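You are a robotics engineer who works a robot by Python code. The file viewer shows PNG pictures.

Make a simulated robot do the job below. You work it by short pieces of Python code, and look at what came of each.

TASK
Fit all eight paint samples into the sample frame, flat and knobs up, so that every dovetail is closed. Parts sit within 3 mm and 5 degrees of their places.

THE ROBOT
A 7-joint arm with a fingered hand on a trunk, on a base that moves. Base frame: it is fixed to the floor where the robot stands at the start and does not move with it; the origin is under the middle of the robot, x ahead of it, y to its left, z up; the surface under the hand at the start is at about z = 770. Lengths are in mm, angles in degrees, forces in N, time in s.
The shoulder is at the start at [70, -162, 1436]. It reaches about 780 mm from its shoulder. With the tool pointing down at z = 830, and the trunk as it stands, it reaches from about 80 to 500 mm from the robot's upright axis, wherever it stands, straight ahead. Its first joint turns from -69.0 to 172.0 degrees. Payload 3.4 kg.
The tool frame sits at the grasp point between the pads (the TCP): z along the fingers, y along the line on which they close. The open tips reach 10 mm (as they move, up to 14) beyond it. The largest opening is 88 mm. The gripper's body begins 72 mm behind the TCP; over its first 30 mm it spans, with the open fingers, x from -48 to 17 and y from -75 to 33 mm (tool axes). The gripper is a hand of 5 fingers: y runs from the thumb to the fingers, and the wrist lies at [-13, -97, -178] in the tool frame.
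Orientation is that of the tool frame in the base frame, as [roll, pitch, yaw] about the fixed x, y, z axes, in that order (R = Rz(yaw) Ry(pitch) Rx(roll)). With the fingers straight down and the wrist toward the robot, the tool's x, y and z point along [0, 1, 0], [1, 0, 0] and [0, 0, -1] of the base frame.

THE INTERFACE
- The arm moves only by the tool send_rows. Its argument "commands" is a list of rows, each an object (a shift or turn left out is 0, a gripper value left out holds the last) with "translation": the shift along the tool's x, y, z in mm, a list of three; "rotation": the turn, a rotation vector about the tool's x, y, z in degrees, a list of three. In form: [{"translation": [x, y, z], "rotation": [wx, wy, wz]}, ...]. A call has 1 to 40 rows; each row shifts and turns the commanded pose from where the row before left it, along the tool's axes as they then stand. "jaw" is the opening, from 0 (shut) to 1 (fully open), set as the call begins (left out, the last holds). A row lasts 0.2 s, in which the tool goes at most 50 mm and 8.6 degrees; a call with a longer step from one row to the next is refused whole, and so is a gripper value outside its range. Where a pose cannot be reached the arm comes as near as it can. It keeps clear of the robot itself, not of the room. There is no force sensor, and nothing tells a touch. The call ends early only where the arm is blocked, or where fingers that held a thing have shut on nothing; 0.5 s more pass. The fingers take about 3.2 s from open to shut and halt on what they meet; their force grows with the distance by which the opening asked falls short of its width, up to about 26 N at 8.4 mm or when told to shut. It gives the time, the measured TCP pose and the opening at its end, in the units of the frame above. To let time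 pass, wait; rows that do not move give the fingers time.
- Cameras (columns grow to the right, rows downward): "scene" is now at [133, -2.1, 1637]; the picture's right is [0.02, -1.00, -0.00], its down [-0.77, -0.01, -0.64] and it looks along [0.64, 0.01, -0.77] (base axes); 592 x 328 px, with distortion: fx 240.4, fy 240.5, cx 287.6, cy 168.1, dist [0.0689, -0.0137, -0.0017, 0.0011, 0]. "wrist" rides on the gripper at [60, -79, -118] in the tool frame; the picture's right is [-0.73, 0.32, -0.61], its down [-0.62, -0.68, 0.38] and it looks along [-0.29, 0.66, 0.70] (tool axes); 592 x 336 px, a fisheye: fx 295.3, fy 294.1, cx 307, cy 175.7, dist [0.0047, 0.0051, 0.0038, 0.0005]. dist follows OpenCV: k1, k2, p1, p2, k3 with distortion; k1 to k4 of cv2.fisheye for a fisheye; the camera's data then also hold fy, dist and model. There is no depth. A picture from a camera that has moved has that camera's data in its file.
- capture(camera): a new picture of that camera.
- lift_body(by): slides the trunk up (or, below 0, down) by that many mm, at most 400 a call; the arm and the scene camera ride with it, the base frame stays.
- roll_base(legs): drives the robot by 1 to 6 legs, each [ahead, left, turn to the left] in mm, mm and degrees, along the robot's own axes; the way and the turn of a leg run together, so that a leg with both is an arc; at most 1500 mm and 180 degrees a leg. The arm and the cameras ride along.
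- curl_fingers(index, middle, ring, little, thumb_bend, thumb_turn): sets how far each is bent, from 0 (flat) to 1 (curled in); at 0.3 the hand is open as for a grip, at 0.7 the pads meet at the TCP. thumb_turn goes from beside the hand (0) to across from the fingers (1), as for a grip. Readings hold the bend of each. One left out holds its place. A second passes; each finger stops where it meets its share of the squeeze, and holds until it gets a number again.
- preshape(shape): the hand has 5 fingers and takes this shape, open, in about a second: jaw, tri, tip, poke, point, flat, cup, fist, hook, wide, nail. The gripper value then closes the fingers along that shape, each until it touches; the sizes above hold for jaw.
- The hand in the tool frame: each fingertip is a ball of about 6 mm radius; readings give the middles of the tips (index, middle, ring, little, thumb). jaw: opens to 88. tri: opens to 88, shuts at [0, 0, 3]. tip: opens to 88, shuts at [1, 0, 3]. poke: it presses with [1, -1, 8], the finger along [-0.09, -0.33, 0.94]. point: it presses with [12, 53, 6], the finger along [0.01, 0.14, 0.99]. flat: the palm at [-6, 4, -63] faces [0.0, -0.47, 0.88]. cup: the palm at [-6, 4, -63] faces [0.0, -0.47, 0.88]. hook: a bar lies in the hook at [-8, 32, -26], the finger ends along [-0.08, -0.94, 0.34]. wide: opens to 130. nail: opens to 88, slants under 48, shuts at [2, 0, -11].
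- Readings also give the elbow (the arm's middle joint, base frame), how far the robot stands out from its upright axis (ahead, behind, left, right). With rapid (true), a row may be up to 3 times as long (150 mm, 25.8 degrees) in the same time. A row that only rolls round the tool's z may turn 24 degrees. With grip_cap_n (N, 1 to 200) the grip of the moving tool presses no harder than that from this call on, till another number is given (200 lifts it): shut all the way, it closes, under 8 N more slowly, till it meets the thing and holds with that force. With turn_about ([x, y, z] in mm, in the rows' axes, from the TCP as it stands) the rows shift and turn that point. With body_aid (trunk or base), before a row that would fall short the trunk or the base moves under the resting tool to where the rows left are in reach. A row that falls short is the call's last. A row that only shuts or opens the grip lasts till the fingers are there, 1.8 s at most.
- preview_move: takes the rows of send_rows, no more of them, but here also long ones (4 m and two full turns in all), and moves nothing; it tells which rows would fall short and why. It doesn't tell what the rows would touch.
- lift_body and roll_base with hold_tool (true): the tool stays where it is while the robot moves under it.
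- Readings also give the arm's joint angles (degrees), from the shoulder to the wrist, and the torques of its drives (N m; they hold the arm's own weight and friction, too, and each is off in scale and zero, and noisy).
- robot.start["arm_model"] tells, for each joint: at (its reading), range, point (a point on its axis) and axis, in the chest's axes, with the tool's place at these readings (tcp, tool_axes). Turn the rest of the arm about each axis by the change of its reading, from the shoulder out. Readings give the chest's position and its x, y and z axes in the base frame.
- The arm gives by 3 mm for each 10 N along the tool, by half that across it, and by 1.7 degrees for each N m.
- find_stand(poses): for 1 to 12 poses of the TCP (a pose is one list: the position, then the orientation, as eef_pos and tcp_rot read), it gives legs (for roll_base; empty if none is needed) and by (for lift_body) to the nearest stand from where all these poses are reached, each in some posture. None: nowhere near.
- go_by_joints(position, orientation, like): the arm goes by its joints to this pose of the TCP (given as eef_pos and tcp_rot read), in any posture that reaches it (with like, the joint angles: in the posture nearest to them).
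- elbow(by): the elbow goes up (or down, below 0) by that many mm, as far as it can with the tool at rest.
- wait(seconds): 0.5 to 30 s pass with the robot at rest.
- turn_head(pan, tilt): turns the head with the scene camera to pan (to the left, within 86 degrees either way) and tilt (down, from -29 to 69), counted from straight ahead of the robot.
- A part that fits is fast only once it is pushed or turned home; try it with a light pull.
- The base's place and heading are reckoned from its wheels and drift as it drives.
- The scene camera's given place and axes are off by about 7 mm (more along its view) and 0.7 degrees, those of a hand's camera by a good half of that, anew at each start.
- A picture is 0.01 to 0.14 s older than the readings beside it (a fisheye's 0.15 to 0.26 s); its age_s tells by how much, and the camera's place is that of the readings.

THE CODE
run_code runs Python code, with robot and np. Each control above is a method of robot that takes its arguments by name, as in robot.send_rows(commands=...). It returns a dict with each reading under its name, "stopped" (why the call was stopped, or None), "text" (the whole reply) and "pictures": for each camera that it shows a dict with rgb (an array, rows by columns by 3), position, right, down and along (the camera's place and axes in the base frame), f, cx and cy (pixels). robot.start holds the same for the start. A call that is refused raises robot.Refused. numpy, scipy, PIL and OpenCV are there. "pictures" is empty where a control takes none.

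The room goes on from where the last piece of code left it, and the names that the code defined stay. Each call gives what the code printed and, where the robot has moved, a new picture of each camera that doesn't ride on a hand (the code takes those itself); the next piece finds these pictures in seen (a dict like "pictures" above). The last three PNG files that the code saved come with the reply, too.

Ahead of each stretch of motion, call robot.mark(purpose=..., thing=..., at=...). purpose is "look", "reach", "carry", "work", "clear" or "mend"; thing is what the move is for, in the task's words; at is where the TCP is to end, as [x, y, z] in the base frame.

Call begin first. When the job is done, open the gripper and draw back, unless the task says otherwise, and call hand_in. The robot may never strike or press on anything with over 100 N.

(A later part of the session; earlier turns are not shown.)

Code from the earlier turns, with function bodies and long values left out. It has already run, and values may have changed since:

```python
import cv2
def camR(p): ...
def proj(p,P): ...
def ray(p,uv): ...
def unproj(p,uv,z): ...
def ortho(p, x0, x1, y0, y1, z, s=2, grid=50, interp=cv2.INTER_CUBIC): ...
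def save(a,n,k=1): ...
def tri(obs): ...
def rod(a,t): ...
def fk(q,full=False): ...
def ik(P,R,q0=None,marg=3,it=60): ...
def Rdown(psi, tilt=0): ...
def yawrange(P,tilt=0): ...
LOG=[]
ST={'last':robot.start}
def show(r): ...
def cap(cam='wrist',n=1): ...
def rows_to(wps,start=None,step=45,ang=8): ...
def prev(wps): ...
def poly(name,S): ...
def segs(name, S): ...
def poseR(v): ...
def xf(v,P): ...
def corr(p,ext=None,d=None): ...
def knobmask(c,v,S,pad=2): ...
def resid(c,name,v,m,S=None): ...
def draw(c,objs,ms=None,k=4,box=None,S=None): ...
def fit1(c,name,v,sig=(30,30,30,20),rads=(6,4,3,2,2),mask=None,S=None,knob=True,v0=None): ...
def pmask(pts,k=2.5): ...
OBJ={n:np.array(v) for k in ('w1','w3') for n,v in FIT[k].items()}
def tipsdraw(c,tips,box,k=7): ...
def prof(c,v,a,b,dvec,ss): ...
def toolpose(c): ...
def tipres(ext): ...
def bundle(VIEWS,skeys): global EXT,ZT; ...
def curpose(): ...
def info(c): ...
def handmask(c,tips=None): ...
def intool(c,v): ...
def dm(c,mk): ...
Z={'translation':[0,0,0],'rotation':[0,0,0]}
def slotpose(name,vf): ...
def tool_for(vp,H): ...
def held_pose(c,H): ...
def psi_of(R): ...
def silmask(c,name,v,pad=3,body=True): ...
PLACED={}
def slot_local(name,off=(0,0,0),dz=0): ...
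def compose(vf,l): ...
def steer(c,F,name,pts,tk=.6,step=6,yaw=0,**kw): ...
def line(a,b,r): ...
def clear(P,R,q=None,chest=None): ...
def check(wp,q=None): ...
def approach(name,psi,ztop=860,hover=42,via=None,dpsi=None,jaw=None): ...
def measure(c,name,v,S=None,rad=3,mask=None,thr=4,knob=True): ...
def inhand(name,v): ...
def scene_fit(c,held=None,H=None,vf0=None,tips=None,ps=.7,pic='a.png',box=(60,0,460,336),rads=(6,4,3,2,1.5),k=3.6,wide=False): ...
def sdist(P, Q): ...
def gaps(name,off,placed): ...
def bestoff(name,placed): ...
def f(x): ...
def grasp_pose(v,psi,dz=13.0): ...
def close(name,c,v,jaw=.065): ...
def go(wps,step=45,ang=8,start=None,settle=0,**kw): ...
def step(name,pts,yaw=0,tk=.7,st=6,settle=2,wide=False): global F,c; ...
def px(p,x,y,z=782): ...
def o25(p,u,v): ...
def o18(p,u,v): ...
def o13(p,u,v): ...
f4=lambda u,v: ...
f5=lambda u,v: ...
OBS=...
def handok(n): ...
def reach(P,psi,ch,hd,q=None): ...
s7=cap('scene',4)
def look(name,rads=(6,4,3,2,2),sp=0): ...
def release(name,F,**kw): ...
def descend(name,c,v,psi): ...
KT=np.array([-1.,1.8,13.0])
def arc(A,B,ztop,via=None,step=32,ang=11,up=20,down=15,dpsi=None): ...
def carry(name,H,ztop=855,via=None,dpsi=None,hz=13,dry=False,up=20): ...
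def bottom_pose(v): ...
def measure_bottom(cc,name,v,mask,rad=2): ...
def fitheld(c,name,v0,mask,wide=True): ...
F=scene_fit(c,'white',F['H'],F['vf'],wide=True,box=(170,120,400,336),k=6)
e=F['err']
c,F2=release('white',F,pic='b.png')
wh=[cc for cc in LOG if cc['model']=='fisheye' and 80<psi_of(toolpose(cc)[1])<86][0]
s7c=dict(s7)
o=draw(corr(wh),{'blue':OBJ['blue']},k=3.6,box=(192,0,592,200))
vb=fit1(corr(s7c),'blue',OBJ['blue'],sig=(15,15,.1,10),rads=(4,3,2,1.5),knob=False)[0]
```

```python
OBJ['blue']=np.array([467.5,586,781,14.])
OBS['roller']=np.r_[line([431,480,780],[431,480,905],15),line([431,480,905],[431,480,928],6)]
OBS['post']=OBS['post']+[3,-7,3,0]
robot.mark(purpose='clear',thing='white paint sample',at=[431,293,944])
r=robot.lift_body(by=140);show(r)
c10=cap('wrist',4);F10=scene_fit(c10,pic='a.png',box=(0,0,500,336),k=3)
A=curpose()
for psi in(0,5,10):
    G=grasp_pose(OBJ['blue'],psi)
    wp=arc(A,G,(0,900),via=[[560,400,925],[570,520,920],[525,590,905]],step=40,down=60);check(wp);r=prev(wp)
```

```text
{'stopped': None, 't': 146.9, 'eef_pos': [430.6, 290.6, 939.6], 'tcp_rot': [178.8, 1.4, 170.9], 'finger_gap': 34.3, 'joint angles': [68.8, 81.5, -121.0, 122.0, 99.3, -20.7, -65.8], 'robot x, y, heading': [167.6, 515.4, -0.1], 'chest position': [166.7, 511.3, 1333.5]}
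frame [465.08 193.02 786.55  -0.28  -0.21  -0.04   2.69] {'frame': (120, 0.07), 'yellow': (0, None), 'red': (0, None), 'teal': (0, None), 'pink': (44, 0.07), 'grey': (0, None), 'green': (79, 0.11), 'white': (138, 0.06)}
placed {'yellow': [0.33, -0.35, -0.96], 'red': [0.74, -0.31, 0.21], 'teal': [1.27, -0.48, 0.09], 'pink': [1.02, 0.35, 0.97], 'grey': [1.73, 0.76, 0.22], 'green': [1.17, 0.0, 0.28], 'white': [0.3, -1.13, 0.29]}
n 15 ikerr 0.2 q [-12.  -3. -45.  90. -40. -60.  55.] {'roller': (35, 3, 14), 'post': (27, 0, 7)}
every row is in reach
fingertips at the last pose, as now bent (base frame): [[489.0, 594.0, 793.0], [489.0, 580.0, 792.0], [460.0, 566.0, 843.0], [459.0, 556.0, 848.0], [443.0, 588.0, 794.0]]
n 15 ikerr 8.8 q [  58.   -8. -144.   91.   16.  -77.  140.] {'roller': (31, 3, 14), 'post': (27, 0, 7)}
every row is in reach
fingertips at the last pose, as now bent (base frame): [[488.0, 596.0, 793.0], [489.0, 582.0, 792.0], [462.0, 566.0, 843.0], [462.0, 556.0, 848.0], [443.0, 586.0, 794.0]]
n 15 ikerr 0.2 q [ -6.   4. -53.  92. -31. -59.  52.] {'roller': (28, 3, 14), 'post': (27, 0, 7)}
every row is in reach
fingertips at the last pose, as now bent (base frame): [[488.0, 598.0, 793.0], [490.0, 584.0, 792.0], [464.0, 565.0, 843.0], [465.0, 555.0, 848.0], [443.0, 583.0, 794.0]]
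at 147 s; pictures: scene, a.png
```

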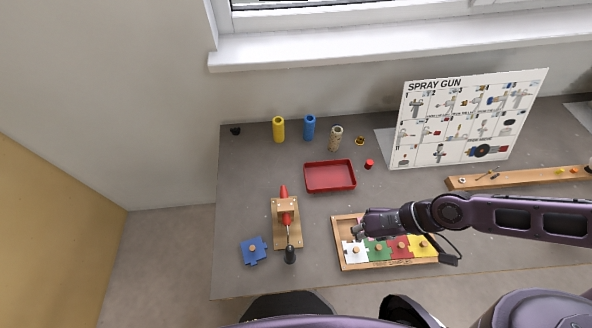

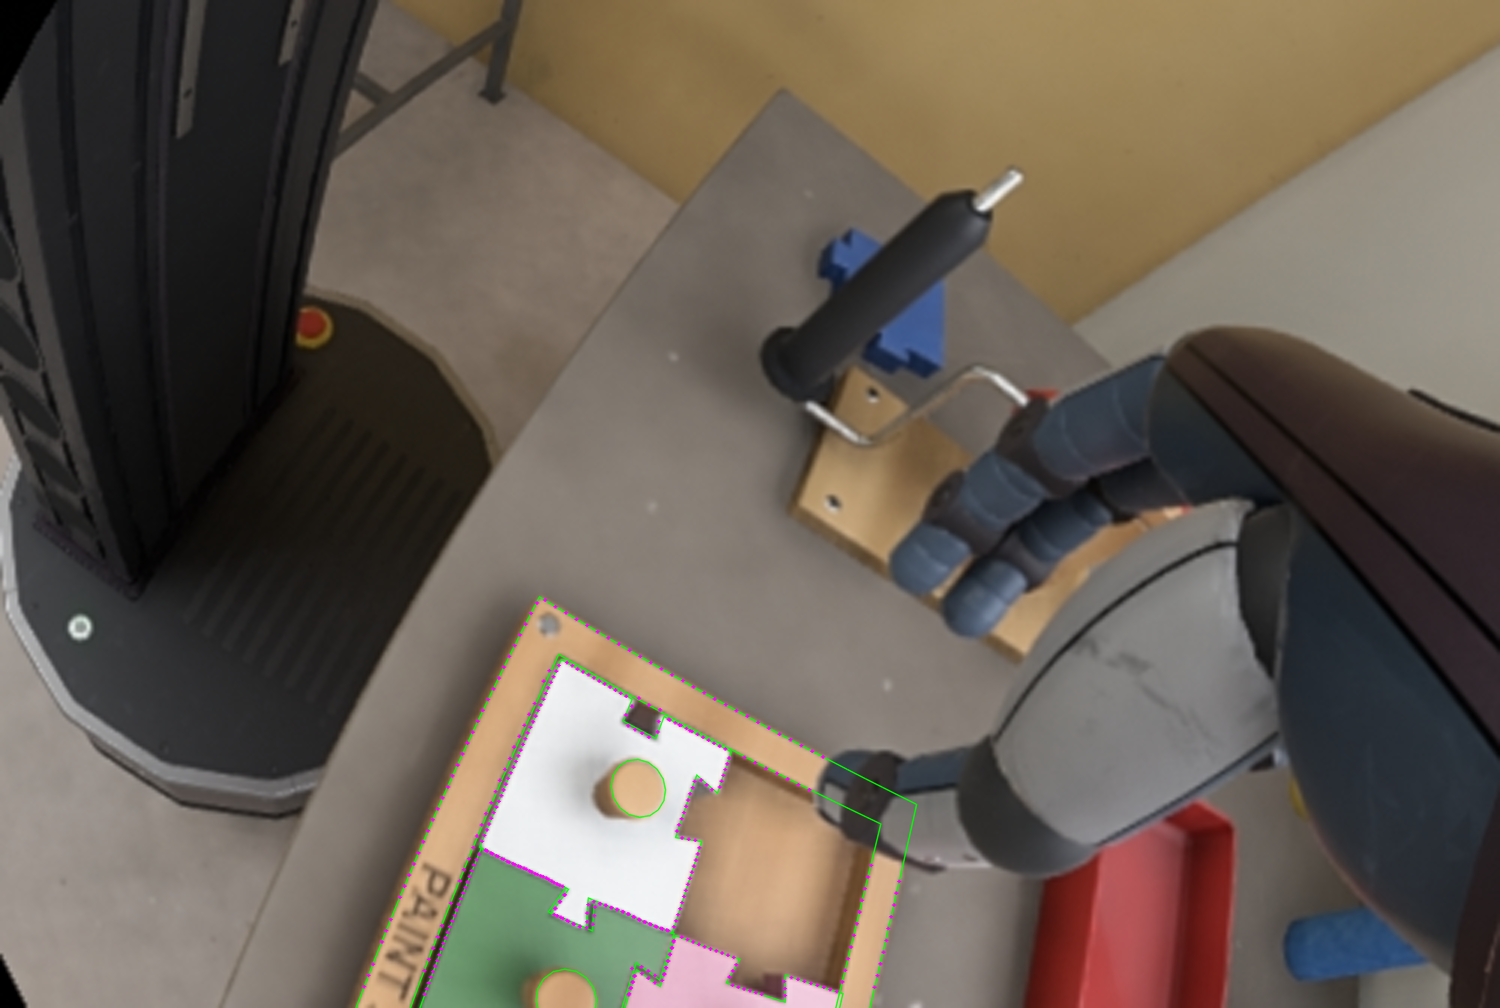

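```python
for n in('pink','green','white'):PLACED[n]=(PLACED[n]+F10['off'][n])/2
b=bestoff('blue',PLACED)
print('spindle tip',tri([(corr(c10),np.array([1017/3,175/3])),(s7c,np.array([729/2.5,572/2.5]))]))
psi=7
G=grasp_pose(OBJ['blue'],psi)
wp=arc(curpose(),(G[0]+[0,0,42],G[1]),(0,880),via=[[560,400,930],[570,520,925],[525,590,900]],step=40,down=15);check(wp);r=prev(wp)
if 'every row is in reach' in r['text']:
    robot.mark(purpose='reach',thing='blue paint sample',at=[float(x) for x in G[0]])
    go(wp,ang=8.5);print(ST['last']['elbow'])
    c,v=look('blue',sp=5)
```

```text
best [-0.04  0.17  0.47] play 0.45
spindle tip (array([429.09903225, 481.24888207, 929.07516085]), [array([-2.5, -1.4]), array([ 0.1, -1.5])])
n 14 ikerr 0.3 q [ -3.   7. -58. 102. -29. -71.  55.] {'roller': (36, 1, 11), 'post': (32, 0, 7)}
every row is in reach
fingertips at the last pose, as now bent (base frame): [[488.0, 597.0, 835.0], [490.0, 583.0, 834.0], [463.0, 566.0, 885.0], [463.0, 556.0, 890.0], [443.0, 585.0, 836.0]]
{'stopped': None, 't': 150.4, 'eef_pos': [465.1, 589.7, 837.7], 'tcp_rot': [-179.7, 0.0, 96.7], 'finger_gap': 34.3, 'joint angles': [0.2, 8.2, -62.5, 101.6, -27.2, -74.4, 59.4], 'robot x, y, heading': [167.6, 515.4, -0.1], 'chest position': [165.1, 512.7, 1333.1]}
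[250.1, 335.9, 1025.1]
tool [465.09 588.19 837.71] [-179.6     0.14   96.6 ]
blue [469.42 586.51 779.05  13.29] 157 0.08 intool [-2.02  4.52 58.63]
{'roller': (41, 1), 'post': (42, 1), 'ytube': (344, 1), 'btube': (379, 1), 'beige': (375, 1), 'tray': (186, 1)}
at 150 s; pictures: scene, a.png
```

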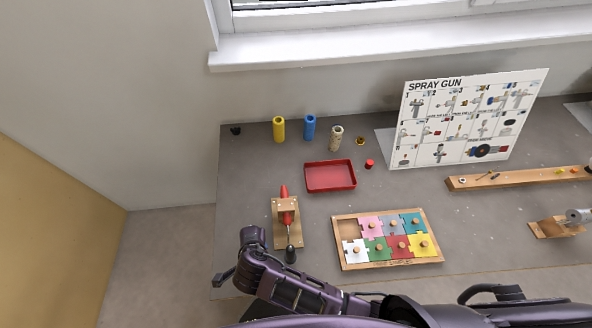

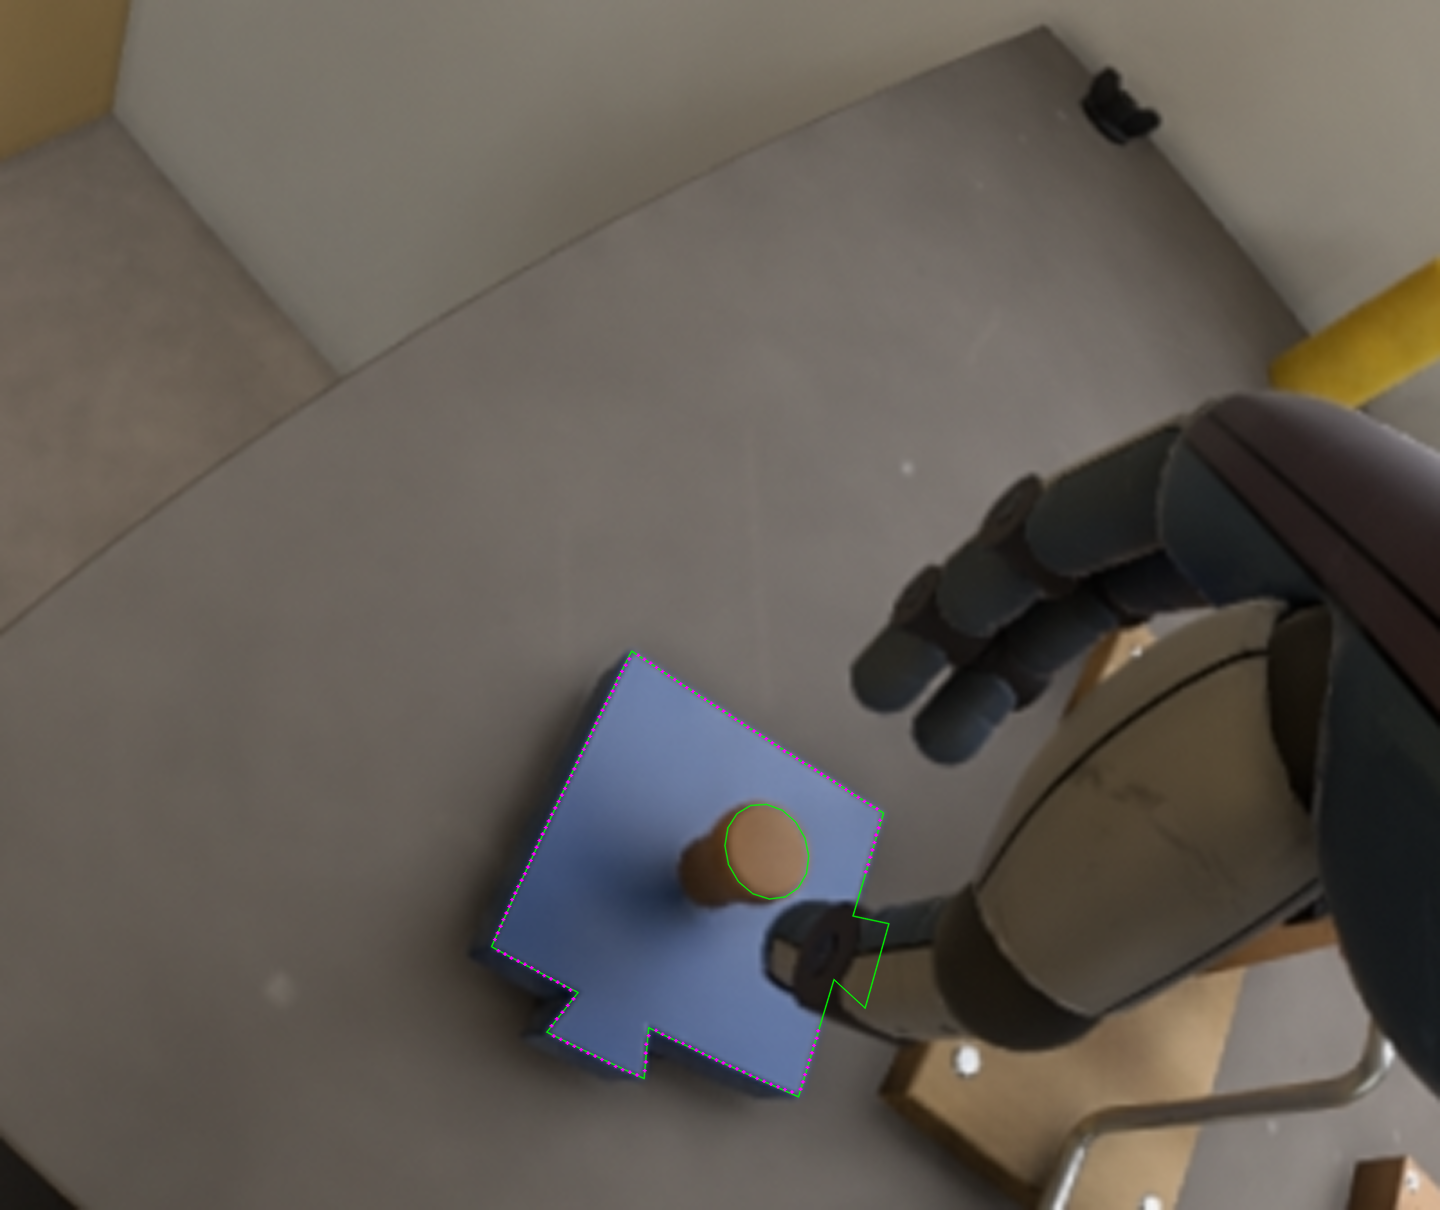

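```python
v[2]+=.5
c,v=descend('blue',c,v,psi)
H=close('blue',c,v,jaw=.07)
kw=dict(ztop=(885,862),via=[[525,592,915],[572,520,932],[565,410,925]],hz=15,up=60)
carry('blue',H,dry=True,**kw)
```

```text
{'stopped': None, 't': 151.6, 'eef_pos': [468.5, 588.3, 794.6], 'tcp_rot': [179.5, -0.3, 97.2], 'finger_gap': 34.6, 'joint angles': [0.1, 7.7, -62.3, 91.3, -29.4, -64.6, 64.0], 'robot x, y, heading': [167.6, 515.4, -0.1], 'chest position': [166.3, 513.3, 1334.6]}
tool [467.72 587.18 794.76] [179.54  -0.36  97.17]
blue [469.14 588.16 779.9   13.23] 150 0.21 intool [ 0.69  1.41 14.88]
{'roller': (29, 3), 'post': (40, 1), 'ytube': (342, 1), 'btube': (376, 1), 'beige': (372, 1), 'tray': (172, 1)}
{'stopped': None, 't': 152.9, 'eef_pos': [468.4, 589.0, 794.4], 'tcp_rot': [179.8, -0.5, 97.3], 'finger_gap': 11.5, 'joint angles': [0.3, 7.4, -62.2, 91.1, -28.9, -64.6, 63.7], 'robot x, y, heading': [167.6, 515.4, -0.1], 'chest position': [166.5, 513.2, 1333.7]}
[[7.2, 9.1, 4.0], [-6.8, 10.2, 3.4], [-20.5, -6.4, -50.0], [-29.3, -7.0, -55.2], [-0.7, -17.7, 3.0]]
[471.38 586.96 781.23  11.05  -0.59  -0.87] 145 0.12402317316369618 [-2.45  3.79 13.67]
n 18 ikerr 0.3 q [-24.  13.   3. 111.  10. -51.   7.] {'roller': (32, 3, 0), 'post': (37, 0, 9)}
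piece clearance {'roller': 53, 'post': 15, 'ytube': 258, 'btube': 265, 'beige': 227, 'tray': 86}
every row is in reach
fingertips at the last pose, as now bent (base frame): [[505.0, 299.0, 824.0], [505.0, 285.0, 825.0], [488.0, 272.0, 878.0], [486.0, 263.0, 882.0], [477.0, 293.0, 825.0]]
at 153 s; pictures: scene, a.png
```

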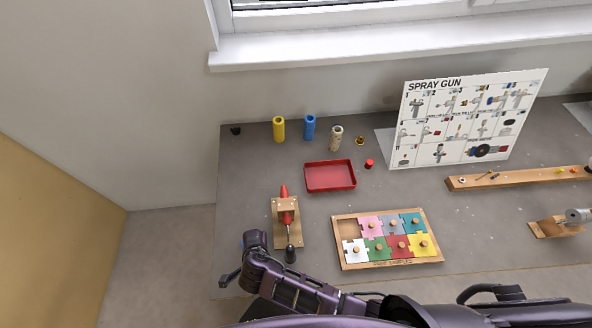

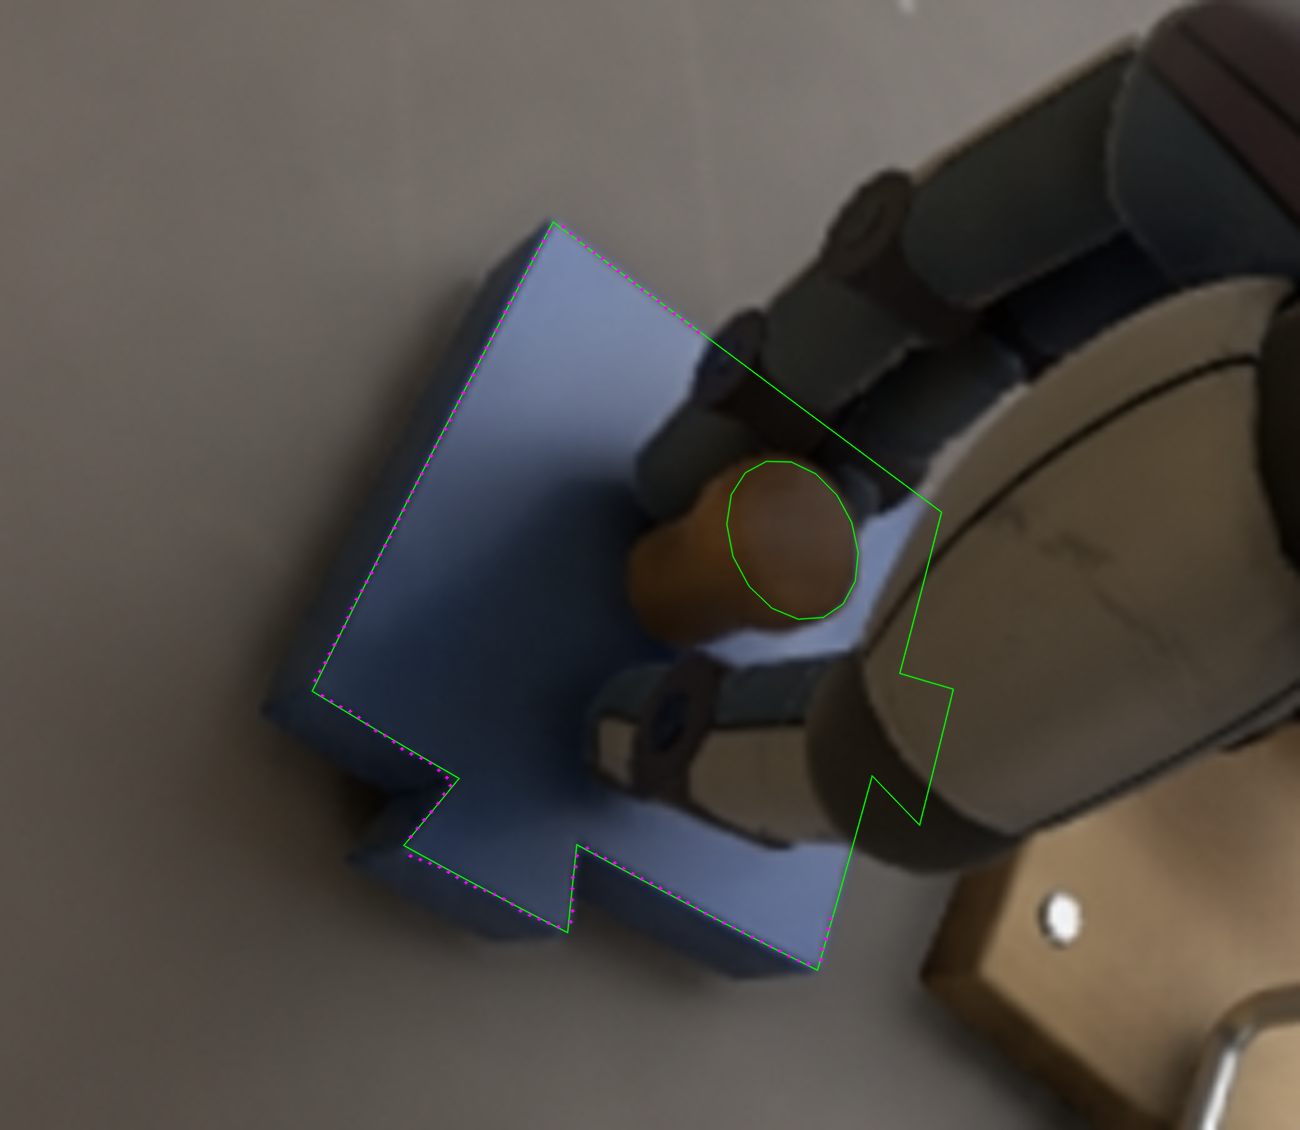

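```python
r=robot.send_rows(commands=[Z]*4);show(r);print(r['fingertips'],r['bend'])
v[3]=11
H=inhand('blue',v)
```

```text
{'stopped': None, 't': 153.8, 'eef_pos': [468.4, 589.0, 794.4], 'tcp_rot': [179.7, -0.5, 97.3], 'finger_gap': 11.4, 'joint angles': [0.3, 7.4, -62.2, 91.1, -28.9, -64.6, 63.7], 'robot x, y, heading': [167.6, 515.4, -0.1], 'chest position': [166.5, 513.2, 1333.7]}
[[7.2, 9.1, 4.0], [-7.0, 10.1, 3.7], [-20.4, -5.2, -49.8], [-30.0, -6.4, -55.1], [-0.7, -17.7, 3.0]] [0.66, 0.66, 0.98, 0.99, 0.61, 1.0]
[471.33 586.9  781.09  11.11  -0.68  -1.05] 146 0.11068067590470991 [-2.5   3.71 13.82]
at 154 s; pictures: scene, a.png
```

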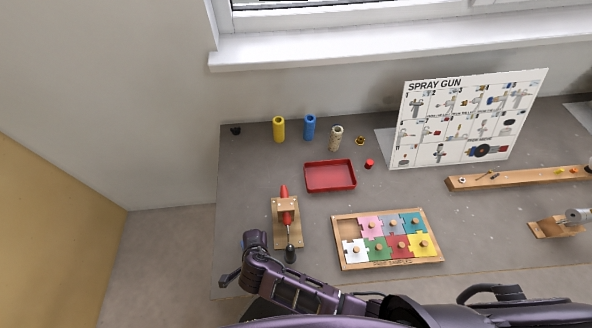

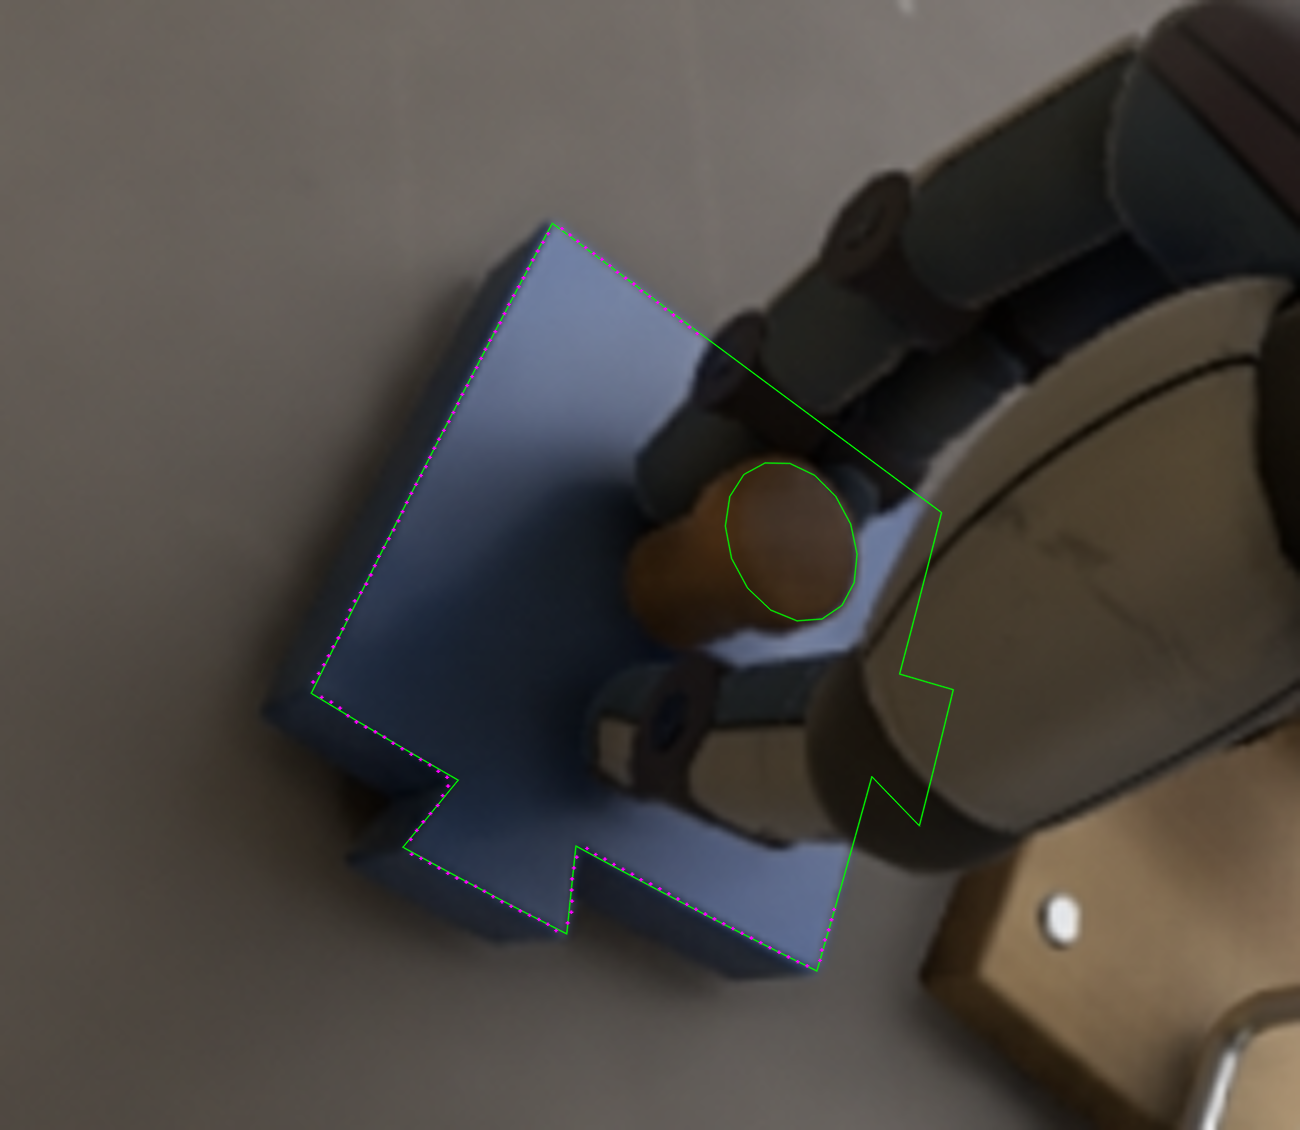

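```python
robot.mark(purpose='mend',thing='blue paint sample',at=[469,587,794])
d=H[0]-KT
r=robot.send_rows(commands=[Z,{'translation':[float(x) for x in d*.9],'rotation':[0,0,0]}]+[Z]*3,jaw=.3);show(r);print(r['fingertips'])
OBJ['blue']=np.array([471.3,587,781,11.1])
c,v=look('blue',sp=2)
H=close('blue',c,v,jaw=.065)
```

```text
{'stopped': None, 't': 156.0, 'eef_pos': [469.4, 589.2, 793.4], 'tcp_rot': [179.3, -0.7, 97.3], 'finger_gap': 23.0, 'joint angles': [0.3, 7.6, -62.1, 90.8, -29.3, -63.9, 64.1], 'robot x, y, heading': [167.6, 515.4, -0.1], 'chest position': [166.7, 513.6, 1333.7]}
[[7.2, 16.4, 3.4], [-6.8, 16.9, 2.1], [-20.5, -4.8, -52.4], [-30.9, -6.0, -57.3], [0.8, -12.2, 0.7]]
tool [469.53 588.16 793.66] [179.47  -0.65  97.35]
blue [471.93 587.02 781.35  11.2 ] 148 0.18 intool [-1.58  2.12 12.31]
{'roller': (30, 3), 'post': (40, 1), 'ytube': (340, 1), 'btube': (375, 1), 'beige': (371, 1), 'tray': (172, 1)}
{'stopped': None, 't': 156.9, 'eef_pos': [468.3, 588.5, 793.2], 'tcp_rot': [179.5, -0.6, 97.2], 'finger_gap': 17.3, 'joint angles': [0.2, 7.6, -62.1, 90.8, -29.3, -64.0, 64.1], 'robot x, y, heading': [167.6, 515.4, -0.1], 'chest position': [166.3, 513.4, 1333.7]}
[[7.0, 12.0, 1.5], [-6.9, 10.6, 1.0], [-21.4, -6.4, -52.3], [-30.6, -5.2, -58.0], [1.2, -8.2, 1.7]]
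[472.76 586.86 780.98  11.7   -0.64  -1.05] 147 0.11180536367966235 [-1.7   5.04 12.04]
at 157 s; pictures: scene, a.png
```

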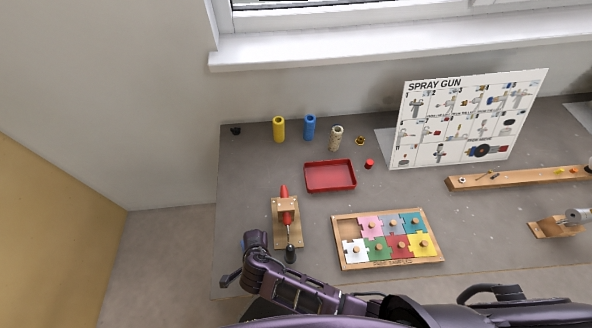

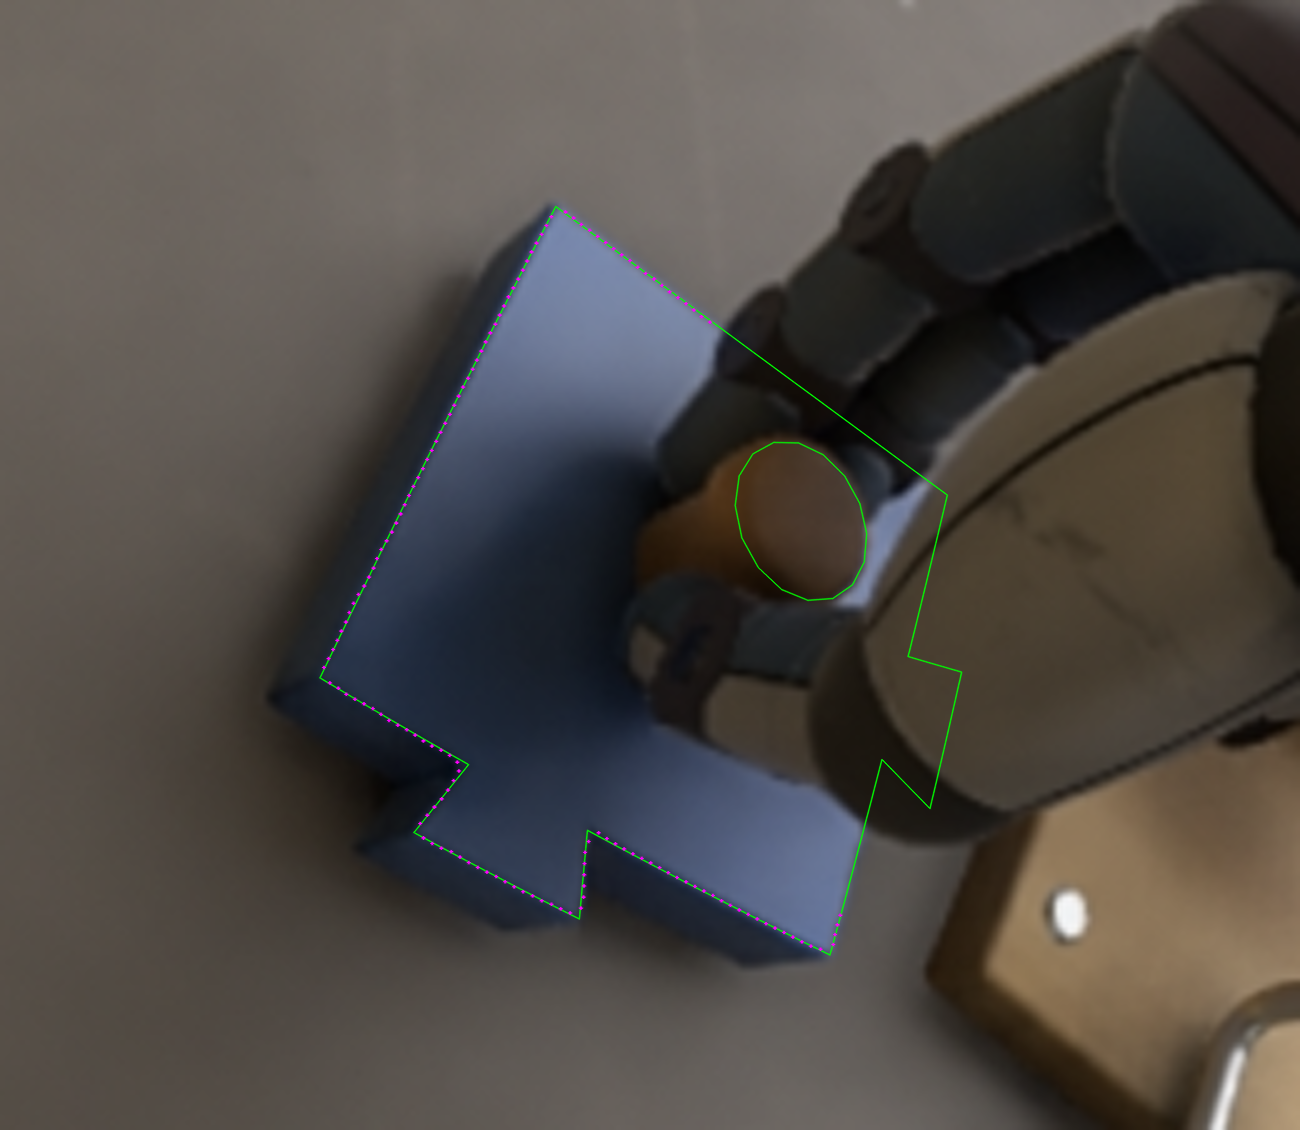

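```python
robot.mark(purpose='carry',thing='blue paint sample',at=[495,293,803])
P,R=curpose()
r=go([(P+[0,0,6],R,3),(P+[0,0,24],R,9)],start=(P,R));print(r['fingertips'])
c=cap('wrist',4);mk=handmask(c)
v6,m,e=fitheld(c,'blue',held_pose(c,H),mk);H2=intool(c,v6);print(v6.round(2),len(m),e,H2[0].round(2))
save(draw(corr(c),{'blue':v6},[m],k=5,box=(160,110,420,336)),'a.png')
```

```text
{'stopped': None, 't': 158.7, 'eef_pos': [469.9, 585.6, 815.3], 'tcp_rot': [179.7, -0.4, 97.3], 'finger_gap': 11.6, 'joint angles': [0.5, 8.7, -62.4, 96.5, -27.6, -68.7, 61.8], 'robot x, y, heading': [167.6, 515.4, -0.1], 'chest position': [165.3, 513.2, 1334.6]}
[[7.6, 12.6, 3.1], [-8.5, 9.9, 1.8], [-20.6, -3.6, -55.0], [-30.7, -5.1, -59.3], [0.6, -7.1, 1.2]]
[475.93 585.53 799.98  15.52  -1.49   1.07] 140 0.12141962927910403 [-1.74  6.23 14.06]
at 159 s; pictures: scene, a.png
```

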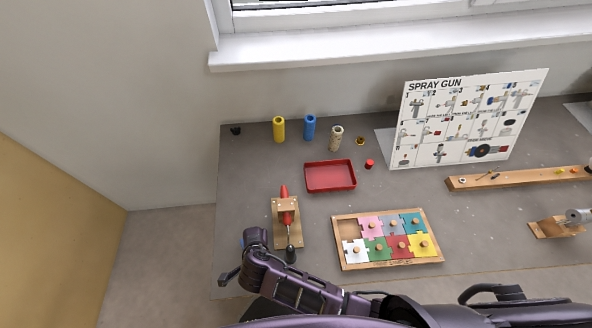

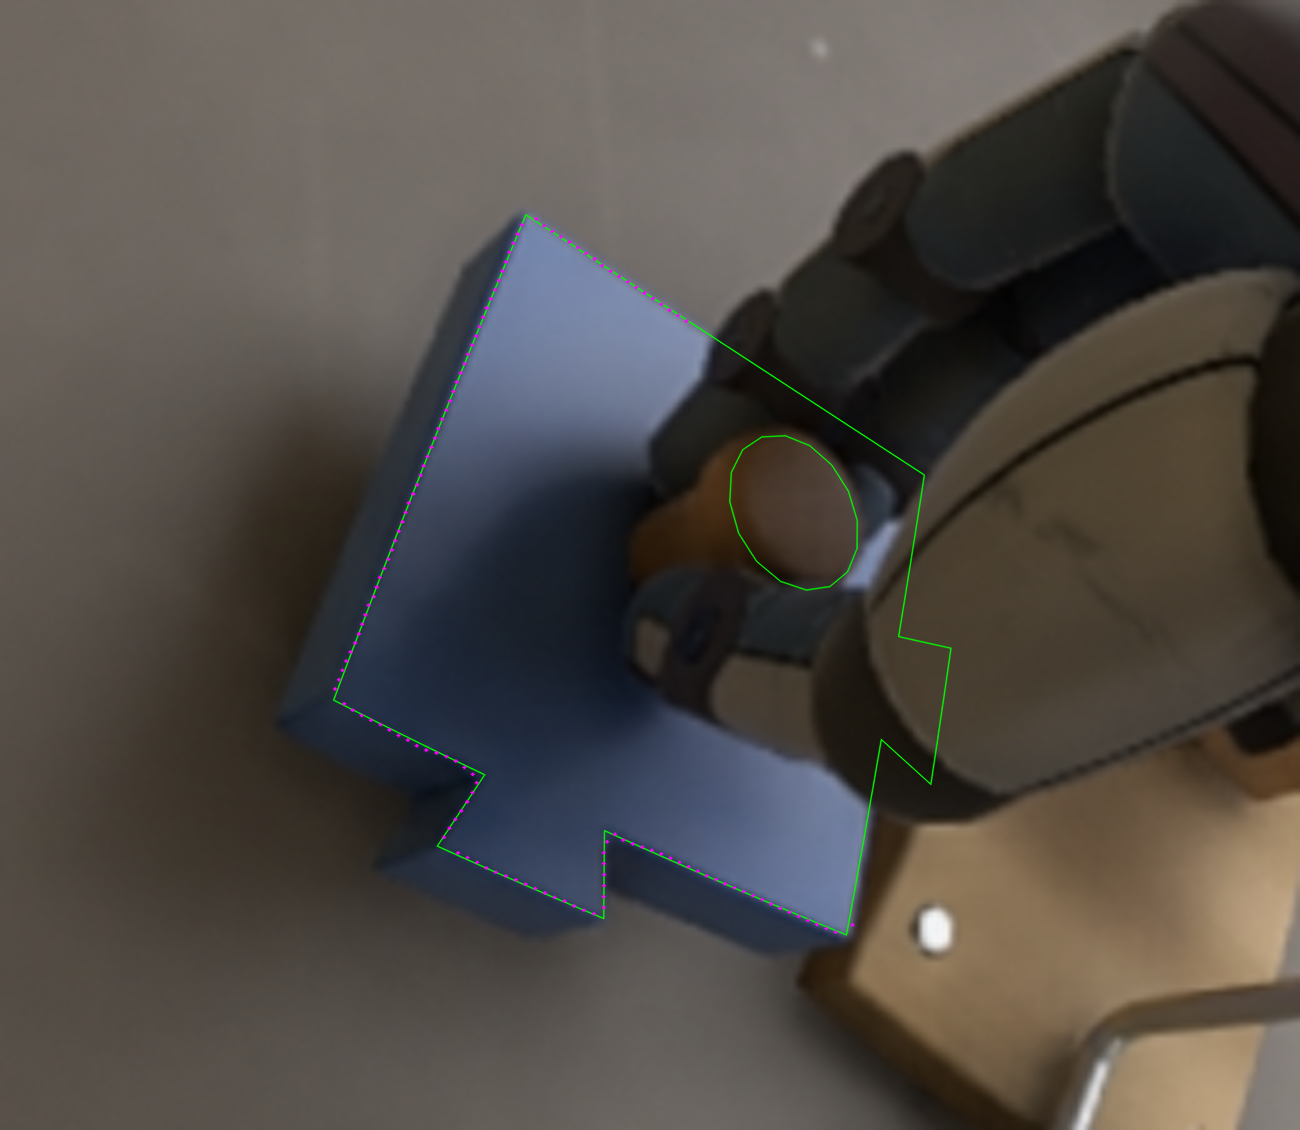

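```python
H=H2
kw=dict(ztop=(885,865),via=[[525,592,920],[572,525,940],[565,410,935]],hz=16,up=40)
c,F=carry('blue',H,**kw)
```

```text
n 18 ikerr 0.2 q [-25.  10.   4. 112.   6. -49.  11.] {'roller': (35, 3, 0), 'post': (39, 1, 0)}
piece clearance {'roller': 51, 'post': 22, 'ytube': 260, 'btube': 267, 'beige': 228, 'tray': 91}
every row is in reach
fingertips at the last pose, as now bent (base frame): [[506.0, 299.0, 830.0], [502.0, 285.0, 830.0], [484.0, 273.0, 887.0], [481.0, 263.0, 891.0], [486.0, 296.0, 831.0]]
{'stopped': None, 't': 163.0, 'eef_pos': [495.3, 293.1, 831.7], 'tcp_rot': [178.3, -1.4, 81.1], 'finger_gap': 11.6, 'joint angles': [-25.3, 19.6, -4.4, 112.6, 0.5, -48.7, 26.7], 'robot x, y, heading': [167.6, 515.4, -0.1], 'chest position': [166.8, 512.4, 1335.1]}
[[7.6, 12.6, 3.1], [-6.5, 10.0, 2.0], [-20.6, -3.6, -55.0], [-30.7, -5.1, -59.3], [1.2, -8.2, 1.0]]
tool [493.09 293.48 832.66] [178.44  -1.41  81.22]
bottom pts 95 -0.31
held [498.04 293.03 820.74   0.65   3.43   0.04] n 238 e 0.16 intool [ 0.02  4.63 12.05] turn in hand [ 0.6  3.6 -1.1]
frame [463.42 191.51 787.93  -0.29   0.16   0.1    2.72] {'frame': (88, 0.11), 'yellow': (0, None), 'red': (11, 0.1), 'teal': (0, None), 'pink': (67, 0.11), 'grey': (41, 0.37), 'green': (57, 0.09), 'white': (82, 0.1)}
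placed {'yellow': [0.33, -0.35, -0.96], 'red': [0.97, -0.6, -0.75], 'teal': [1.27, -0.48, 0.09], 'pink': [0.86, 0.51, 0.68], 'grey': [1.24, -0.01, 0.56], 'green': [1.95, -0.03, 0.56], 'white': [0.2, -1.0, 0.4]}
bottom rel slot (z over rim), yaw, tilt [ 0.95  3.33 18.02  0.94  3.27 -0.06]
at 163 s; pictures: scene, a.png
```

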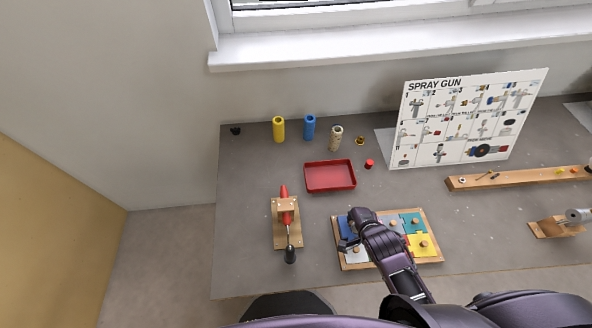

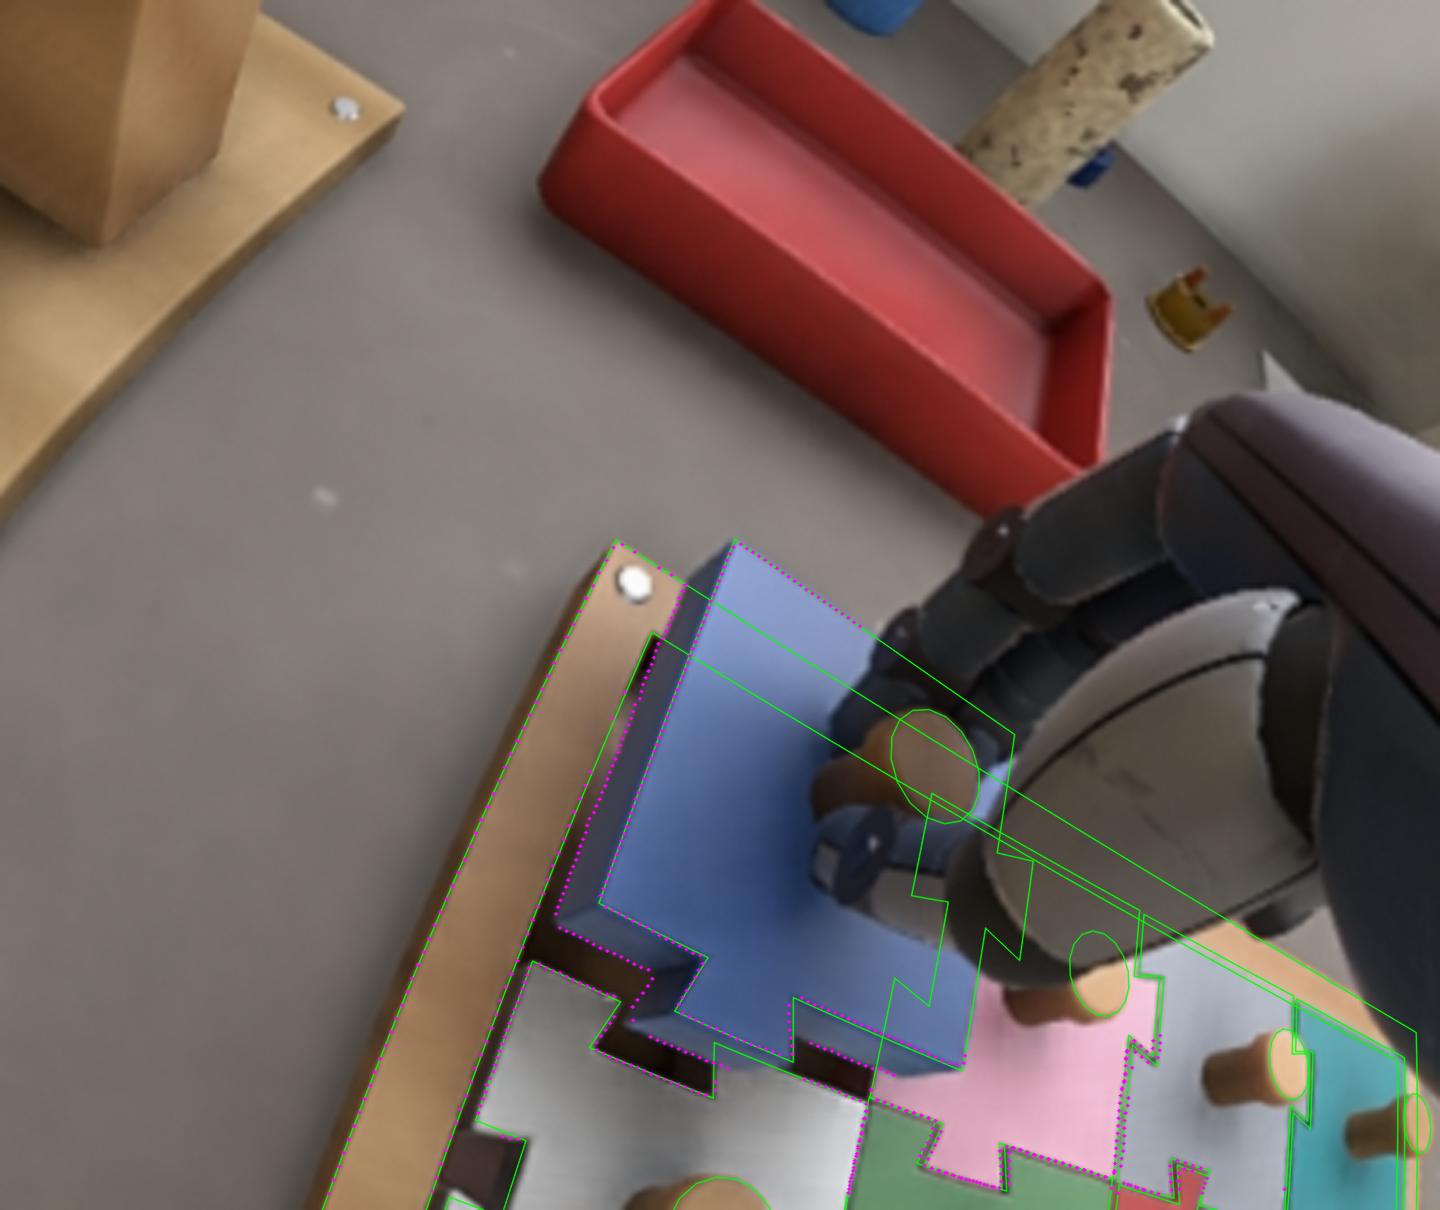

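```python
for n in('pink','white'):PLACED[n]=(PLACED[n]+F['off'][n])/2
b=bestoff('blue',PLACED)
step('blue',[(b[0]+.2,b[1],6)],b[2],tk=.9,st=5);print(ST['last']['fingertips'])
save(draw(corr(c),{},k=6,box=(170,120,400,336)),'a.png')
```

```text
best [-0.07  0.15  0.45] play 0.48
{'stopped': None, 't': 164.1, 'eef_pos': [491.0, 292.6, 819.7], 'tcp_rot': [178.1, 1.3, 80.7], 'finger_gap': 11.6, 'joint angles': [-25.1, 17.2, -4.7, 110.1, -4.3, -47.6, 26.6], 'robot x, y, heading': [167.6, 515.4, -0.1], 'chest position': [166.7, 512.6, 1335.1]}
bottom pts 95 -0.19
held [495.69 290.91 807.87  -0.03   0.8    0.23] n 239 e 0.15 intool [ 0.01  4.5  12.02] turn in hand [0.1 0.2 0.1]
frame [463.96 190.66 788.15  -0.35  -0.33   0.11   2.72] {'frame': (78, 0.1), 'yellow': (0, None), 'red': (22, 0.19), 'teal': (0, None), 'pink': (56, 0.1), 'grey': (41, 0.15), 'green': (56, 0.08), 'white': (46, 0.07)}
placed {'yellow': [0.33, -0.35, -0.96], 'red': [1.56, -0.71, -0.6], 'teal': [1.27, -0.48, 0.09], 'pink': [0.62, 0.29, 0.75], 'grey': [0.97, 1.32, 0.58], 'green': [1.72, -0.13, 0.54], 'white': [0.09, -1.0, 0.29]}
bottom rel slot (z over rim), yaw, tilt [-2.07  1.32  5.76  0.33  1.12  0.12]
play now -1.19
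[[7.6, 12.6, 3.1], [-6.5, 10.0, 2.0], [-20.6, -3.6, -55.0], [-30.7, -5.1, -59.3], [1.2, -8.2, 1.0]]
at 164 s; pictures: scene, a.png
```

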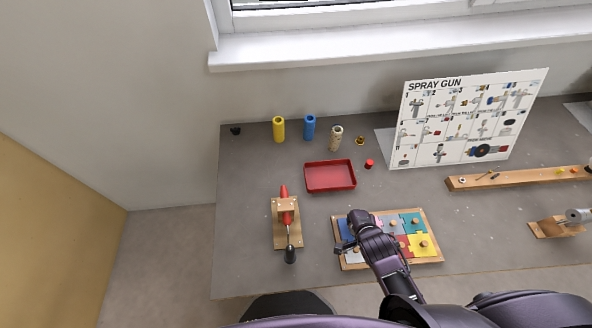

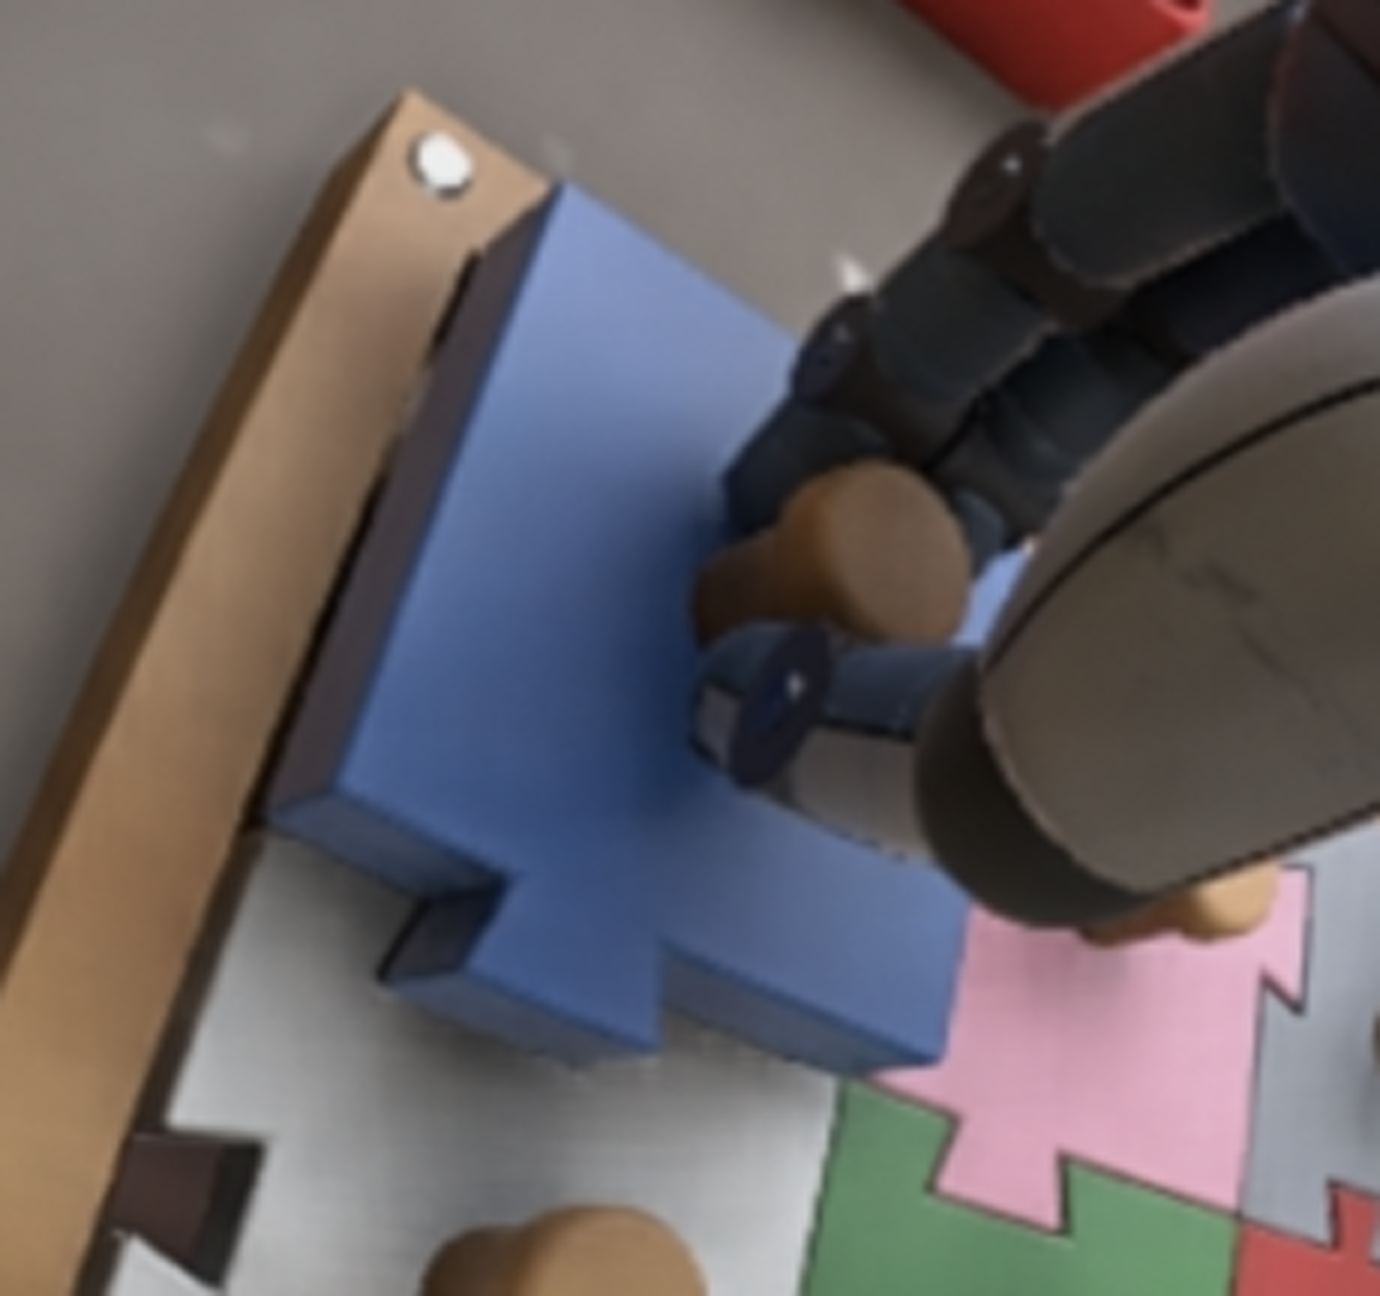

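```python
print(F['err'], F.keys())
print(curpose())
save(draw(corr(c),{},k=6,box=(170,120,400,336)),'a.png')
```

```text
[-2.06547492  1.32146834  5.75826956  0.32668582  1.12348949  0.1190229 ] dict_keys(['vh', 'H', 'vf', 'off', 'O', 'M', 'err'])
(array([490.91235236, 291.99406976, 819.73986462]), array([[ 0.16231443,  0.98635962,  0.02736278],
       [ 0.98641286, -0.16148535, -0.03020183],
       [-0.02537117,  0.03189319, -0.99916922]]))
at 164 s; pictures: a.png
```

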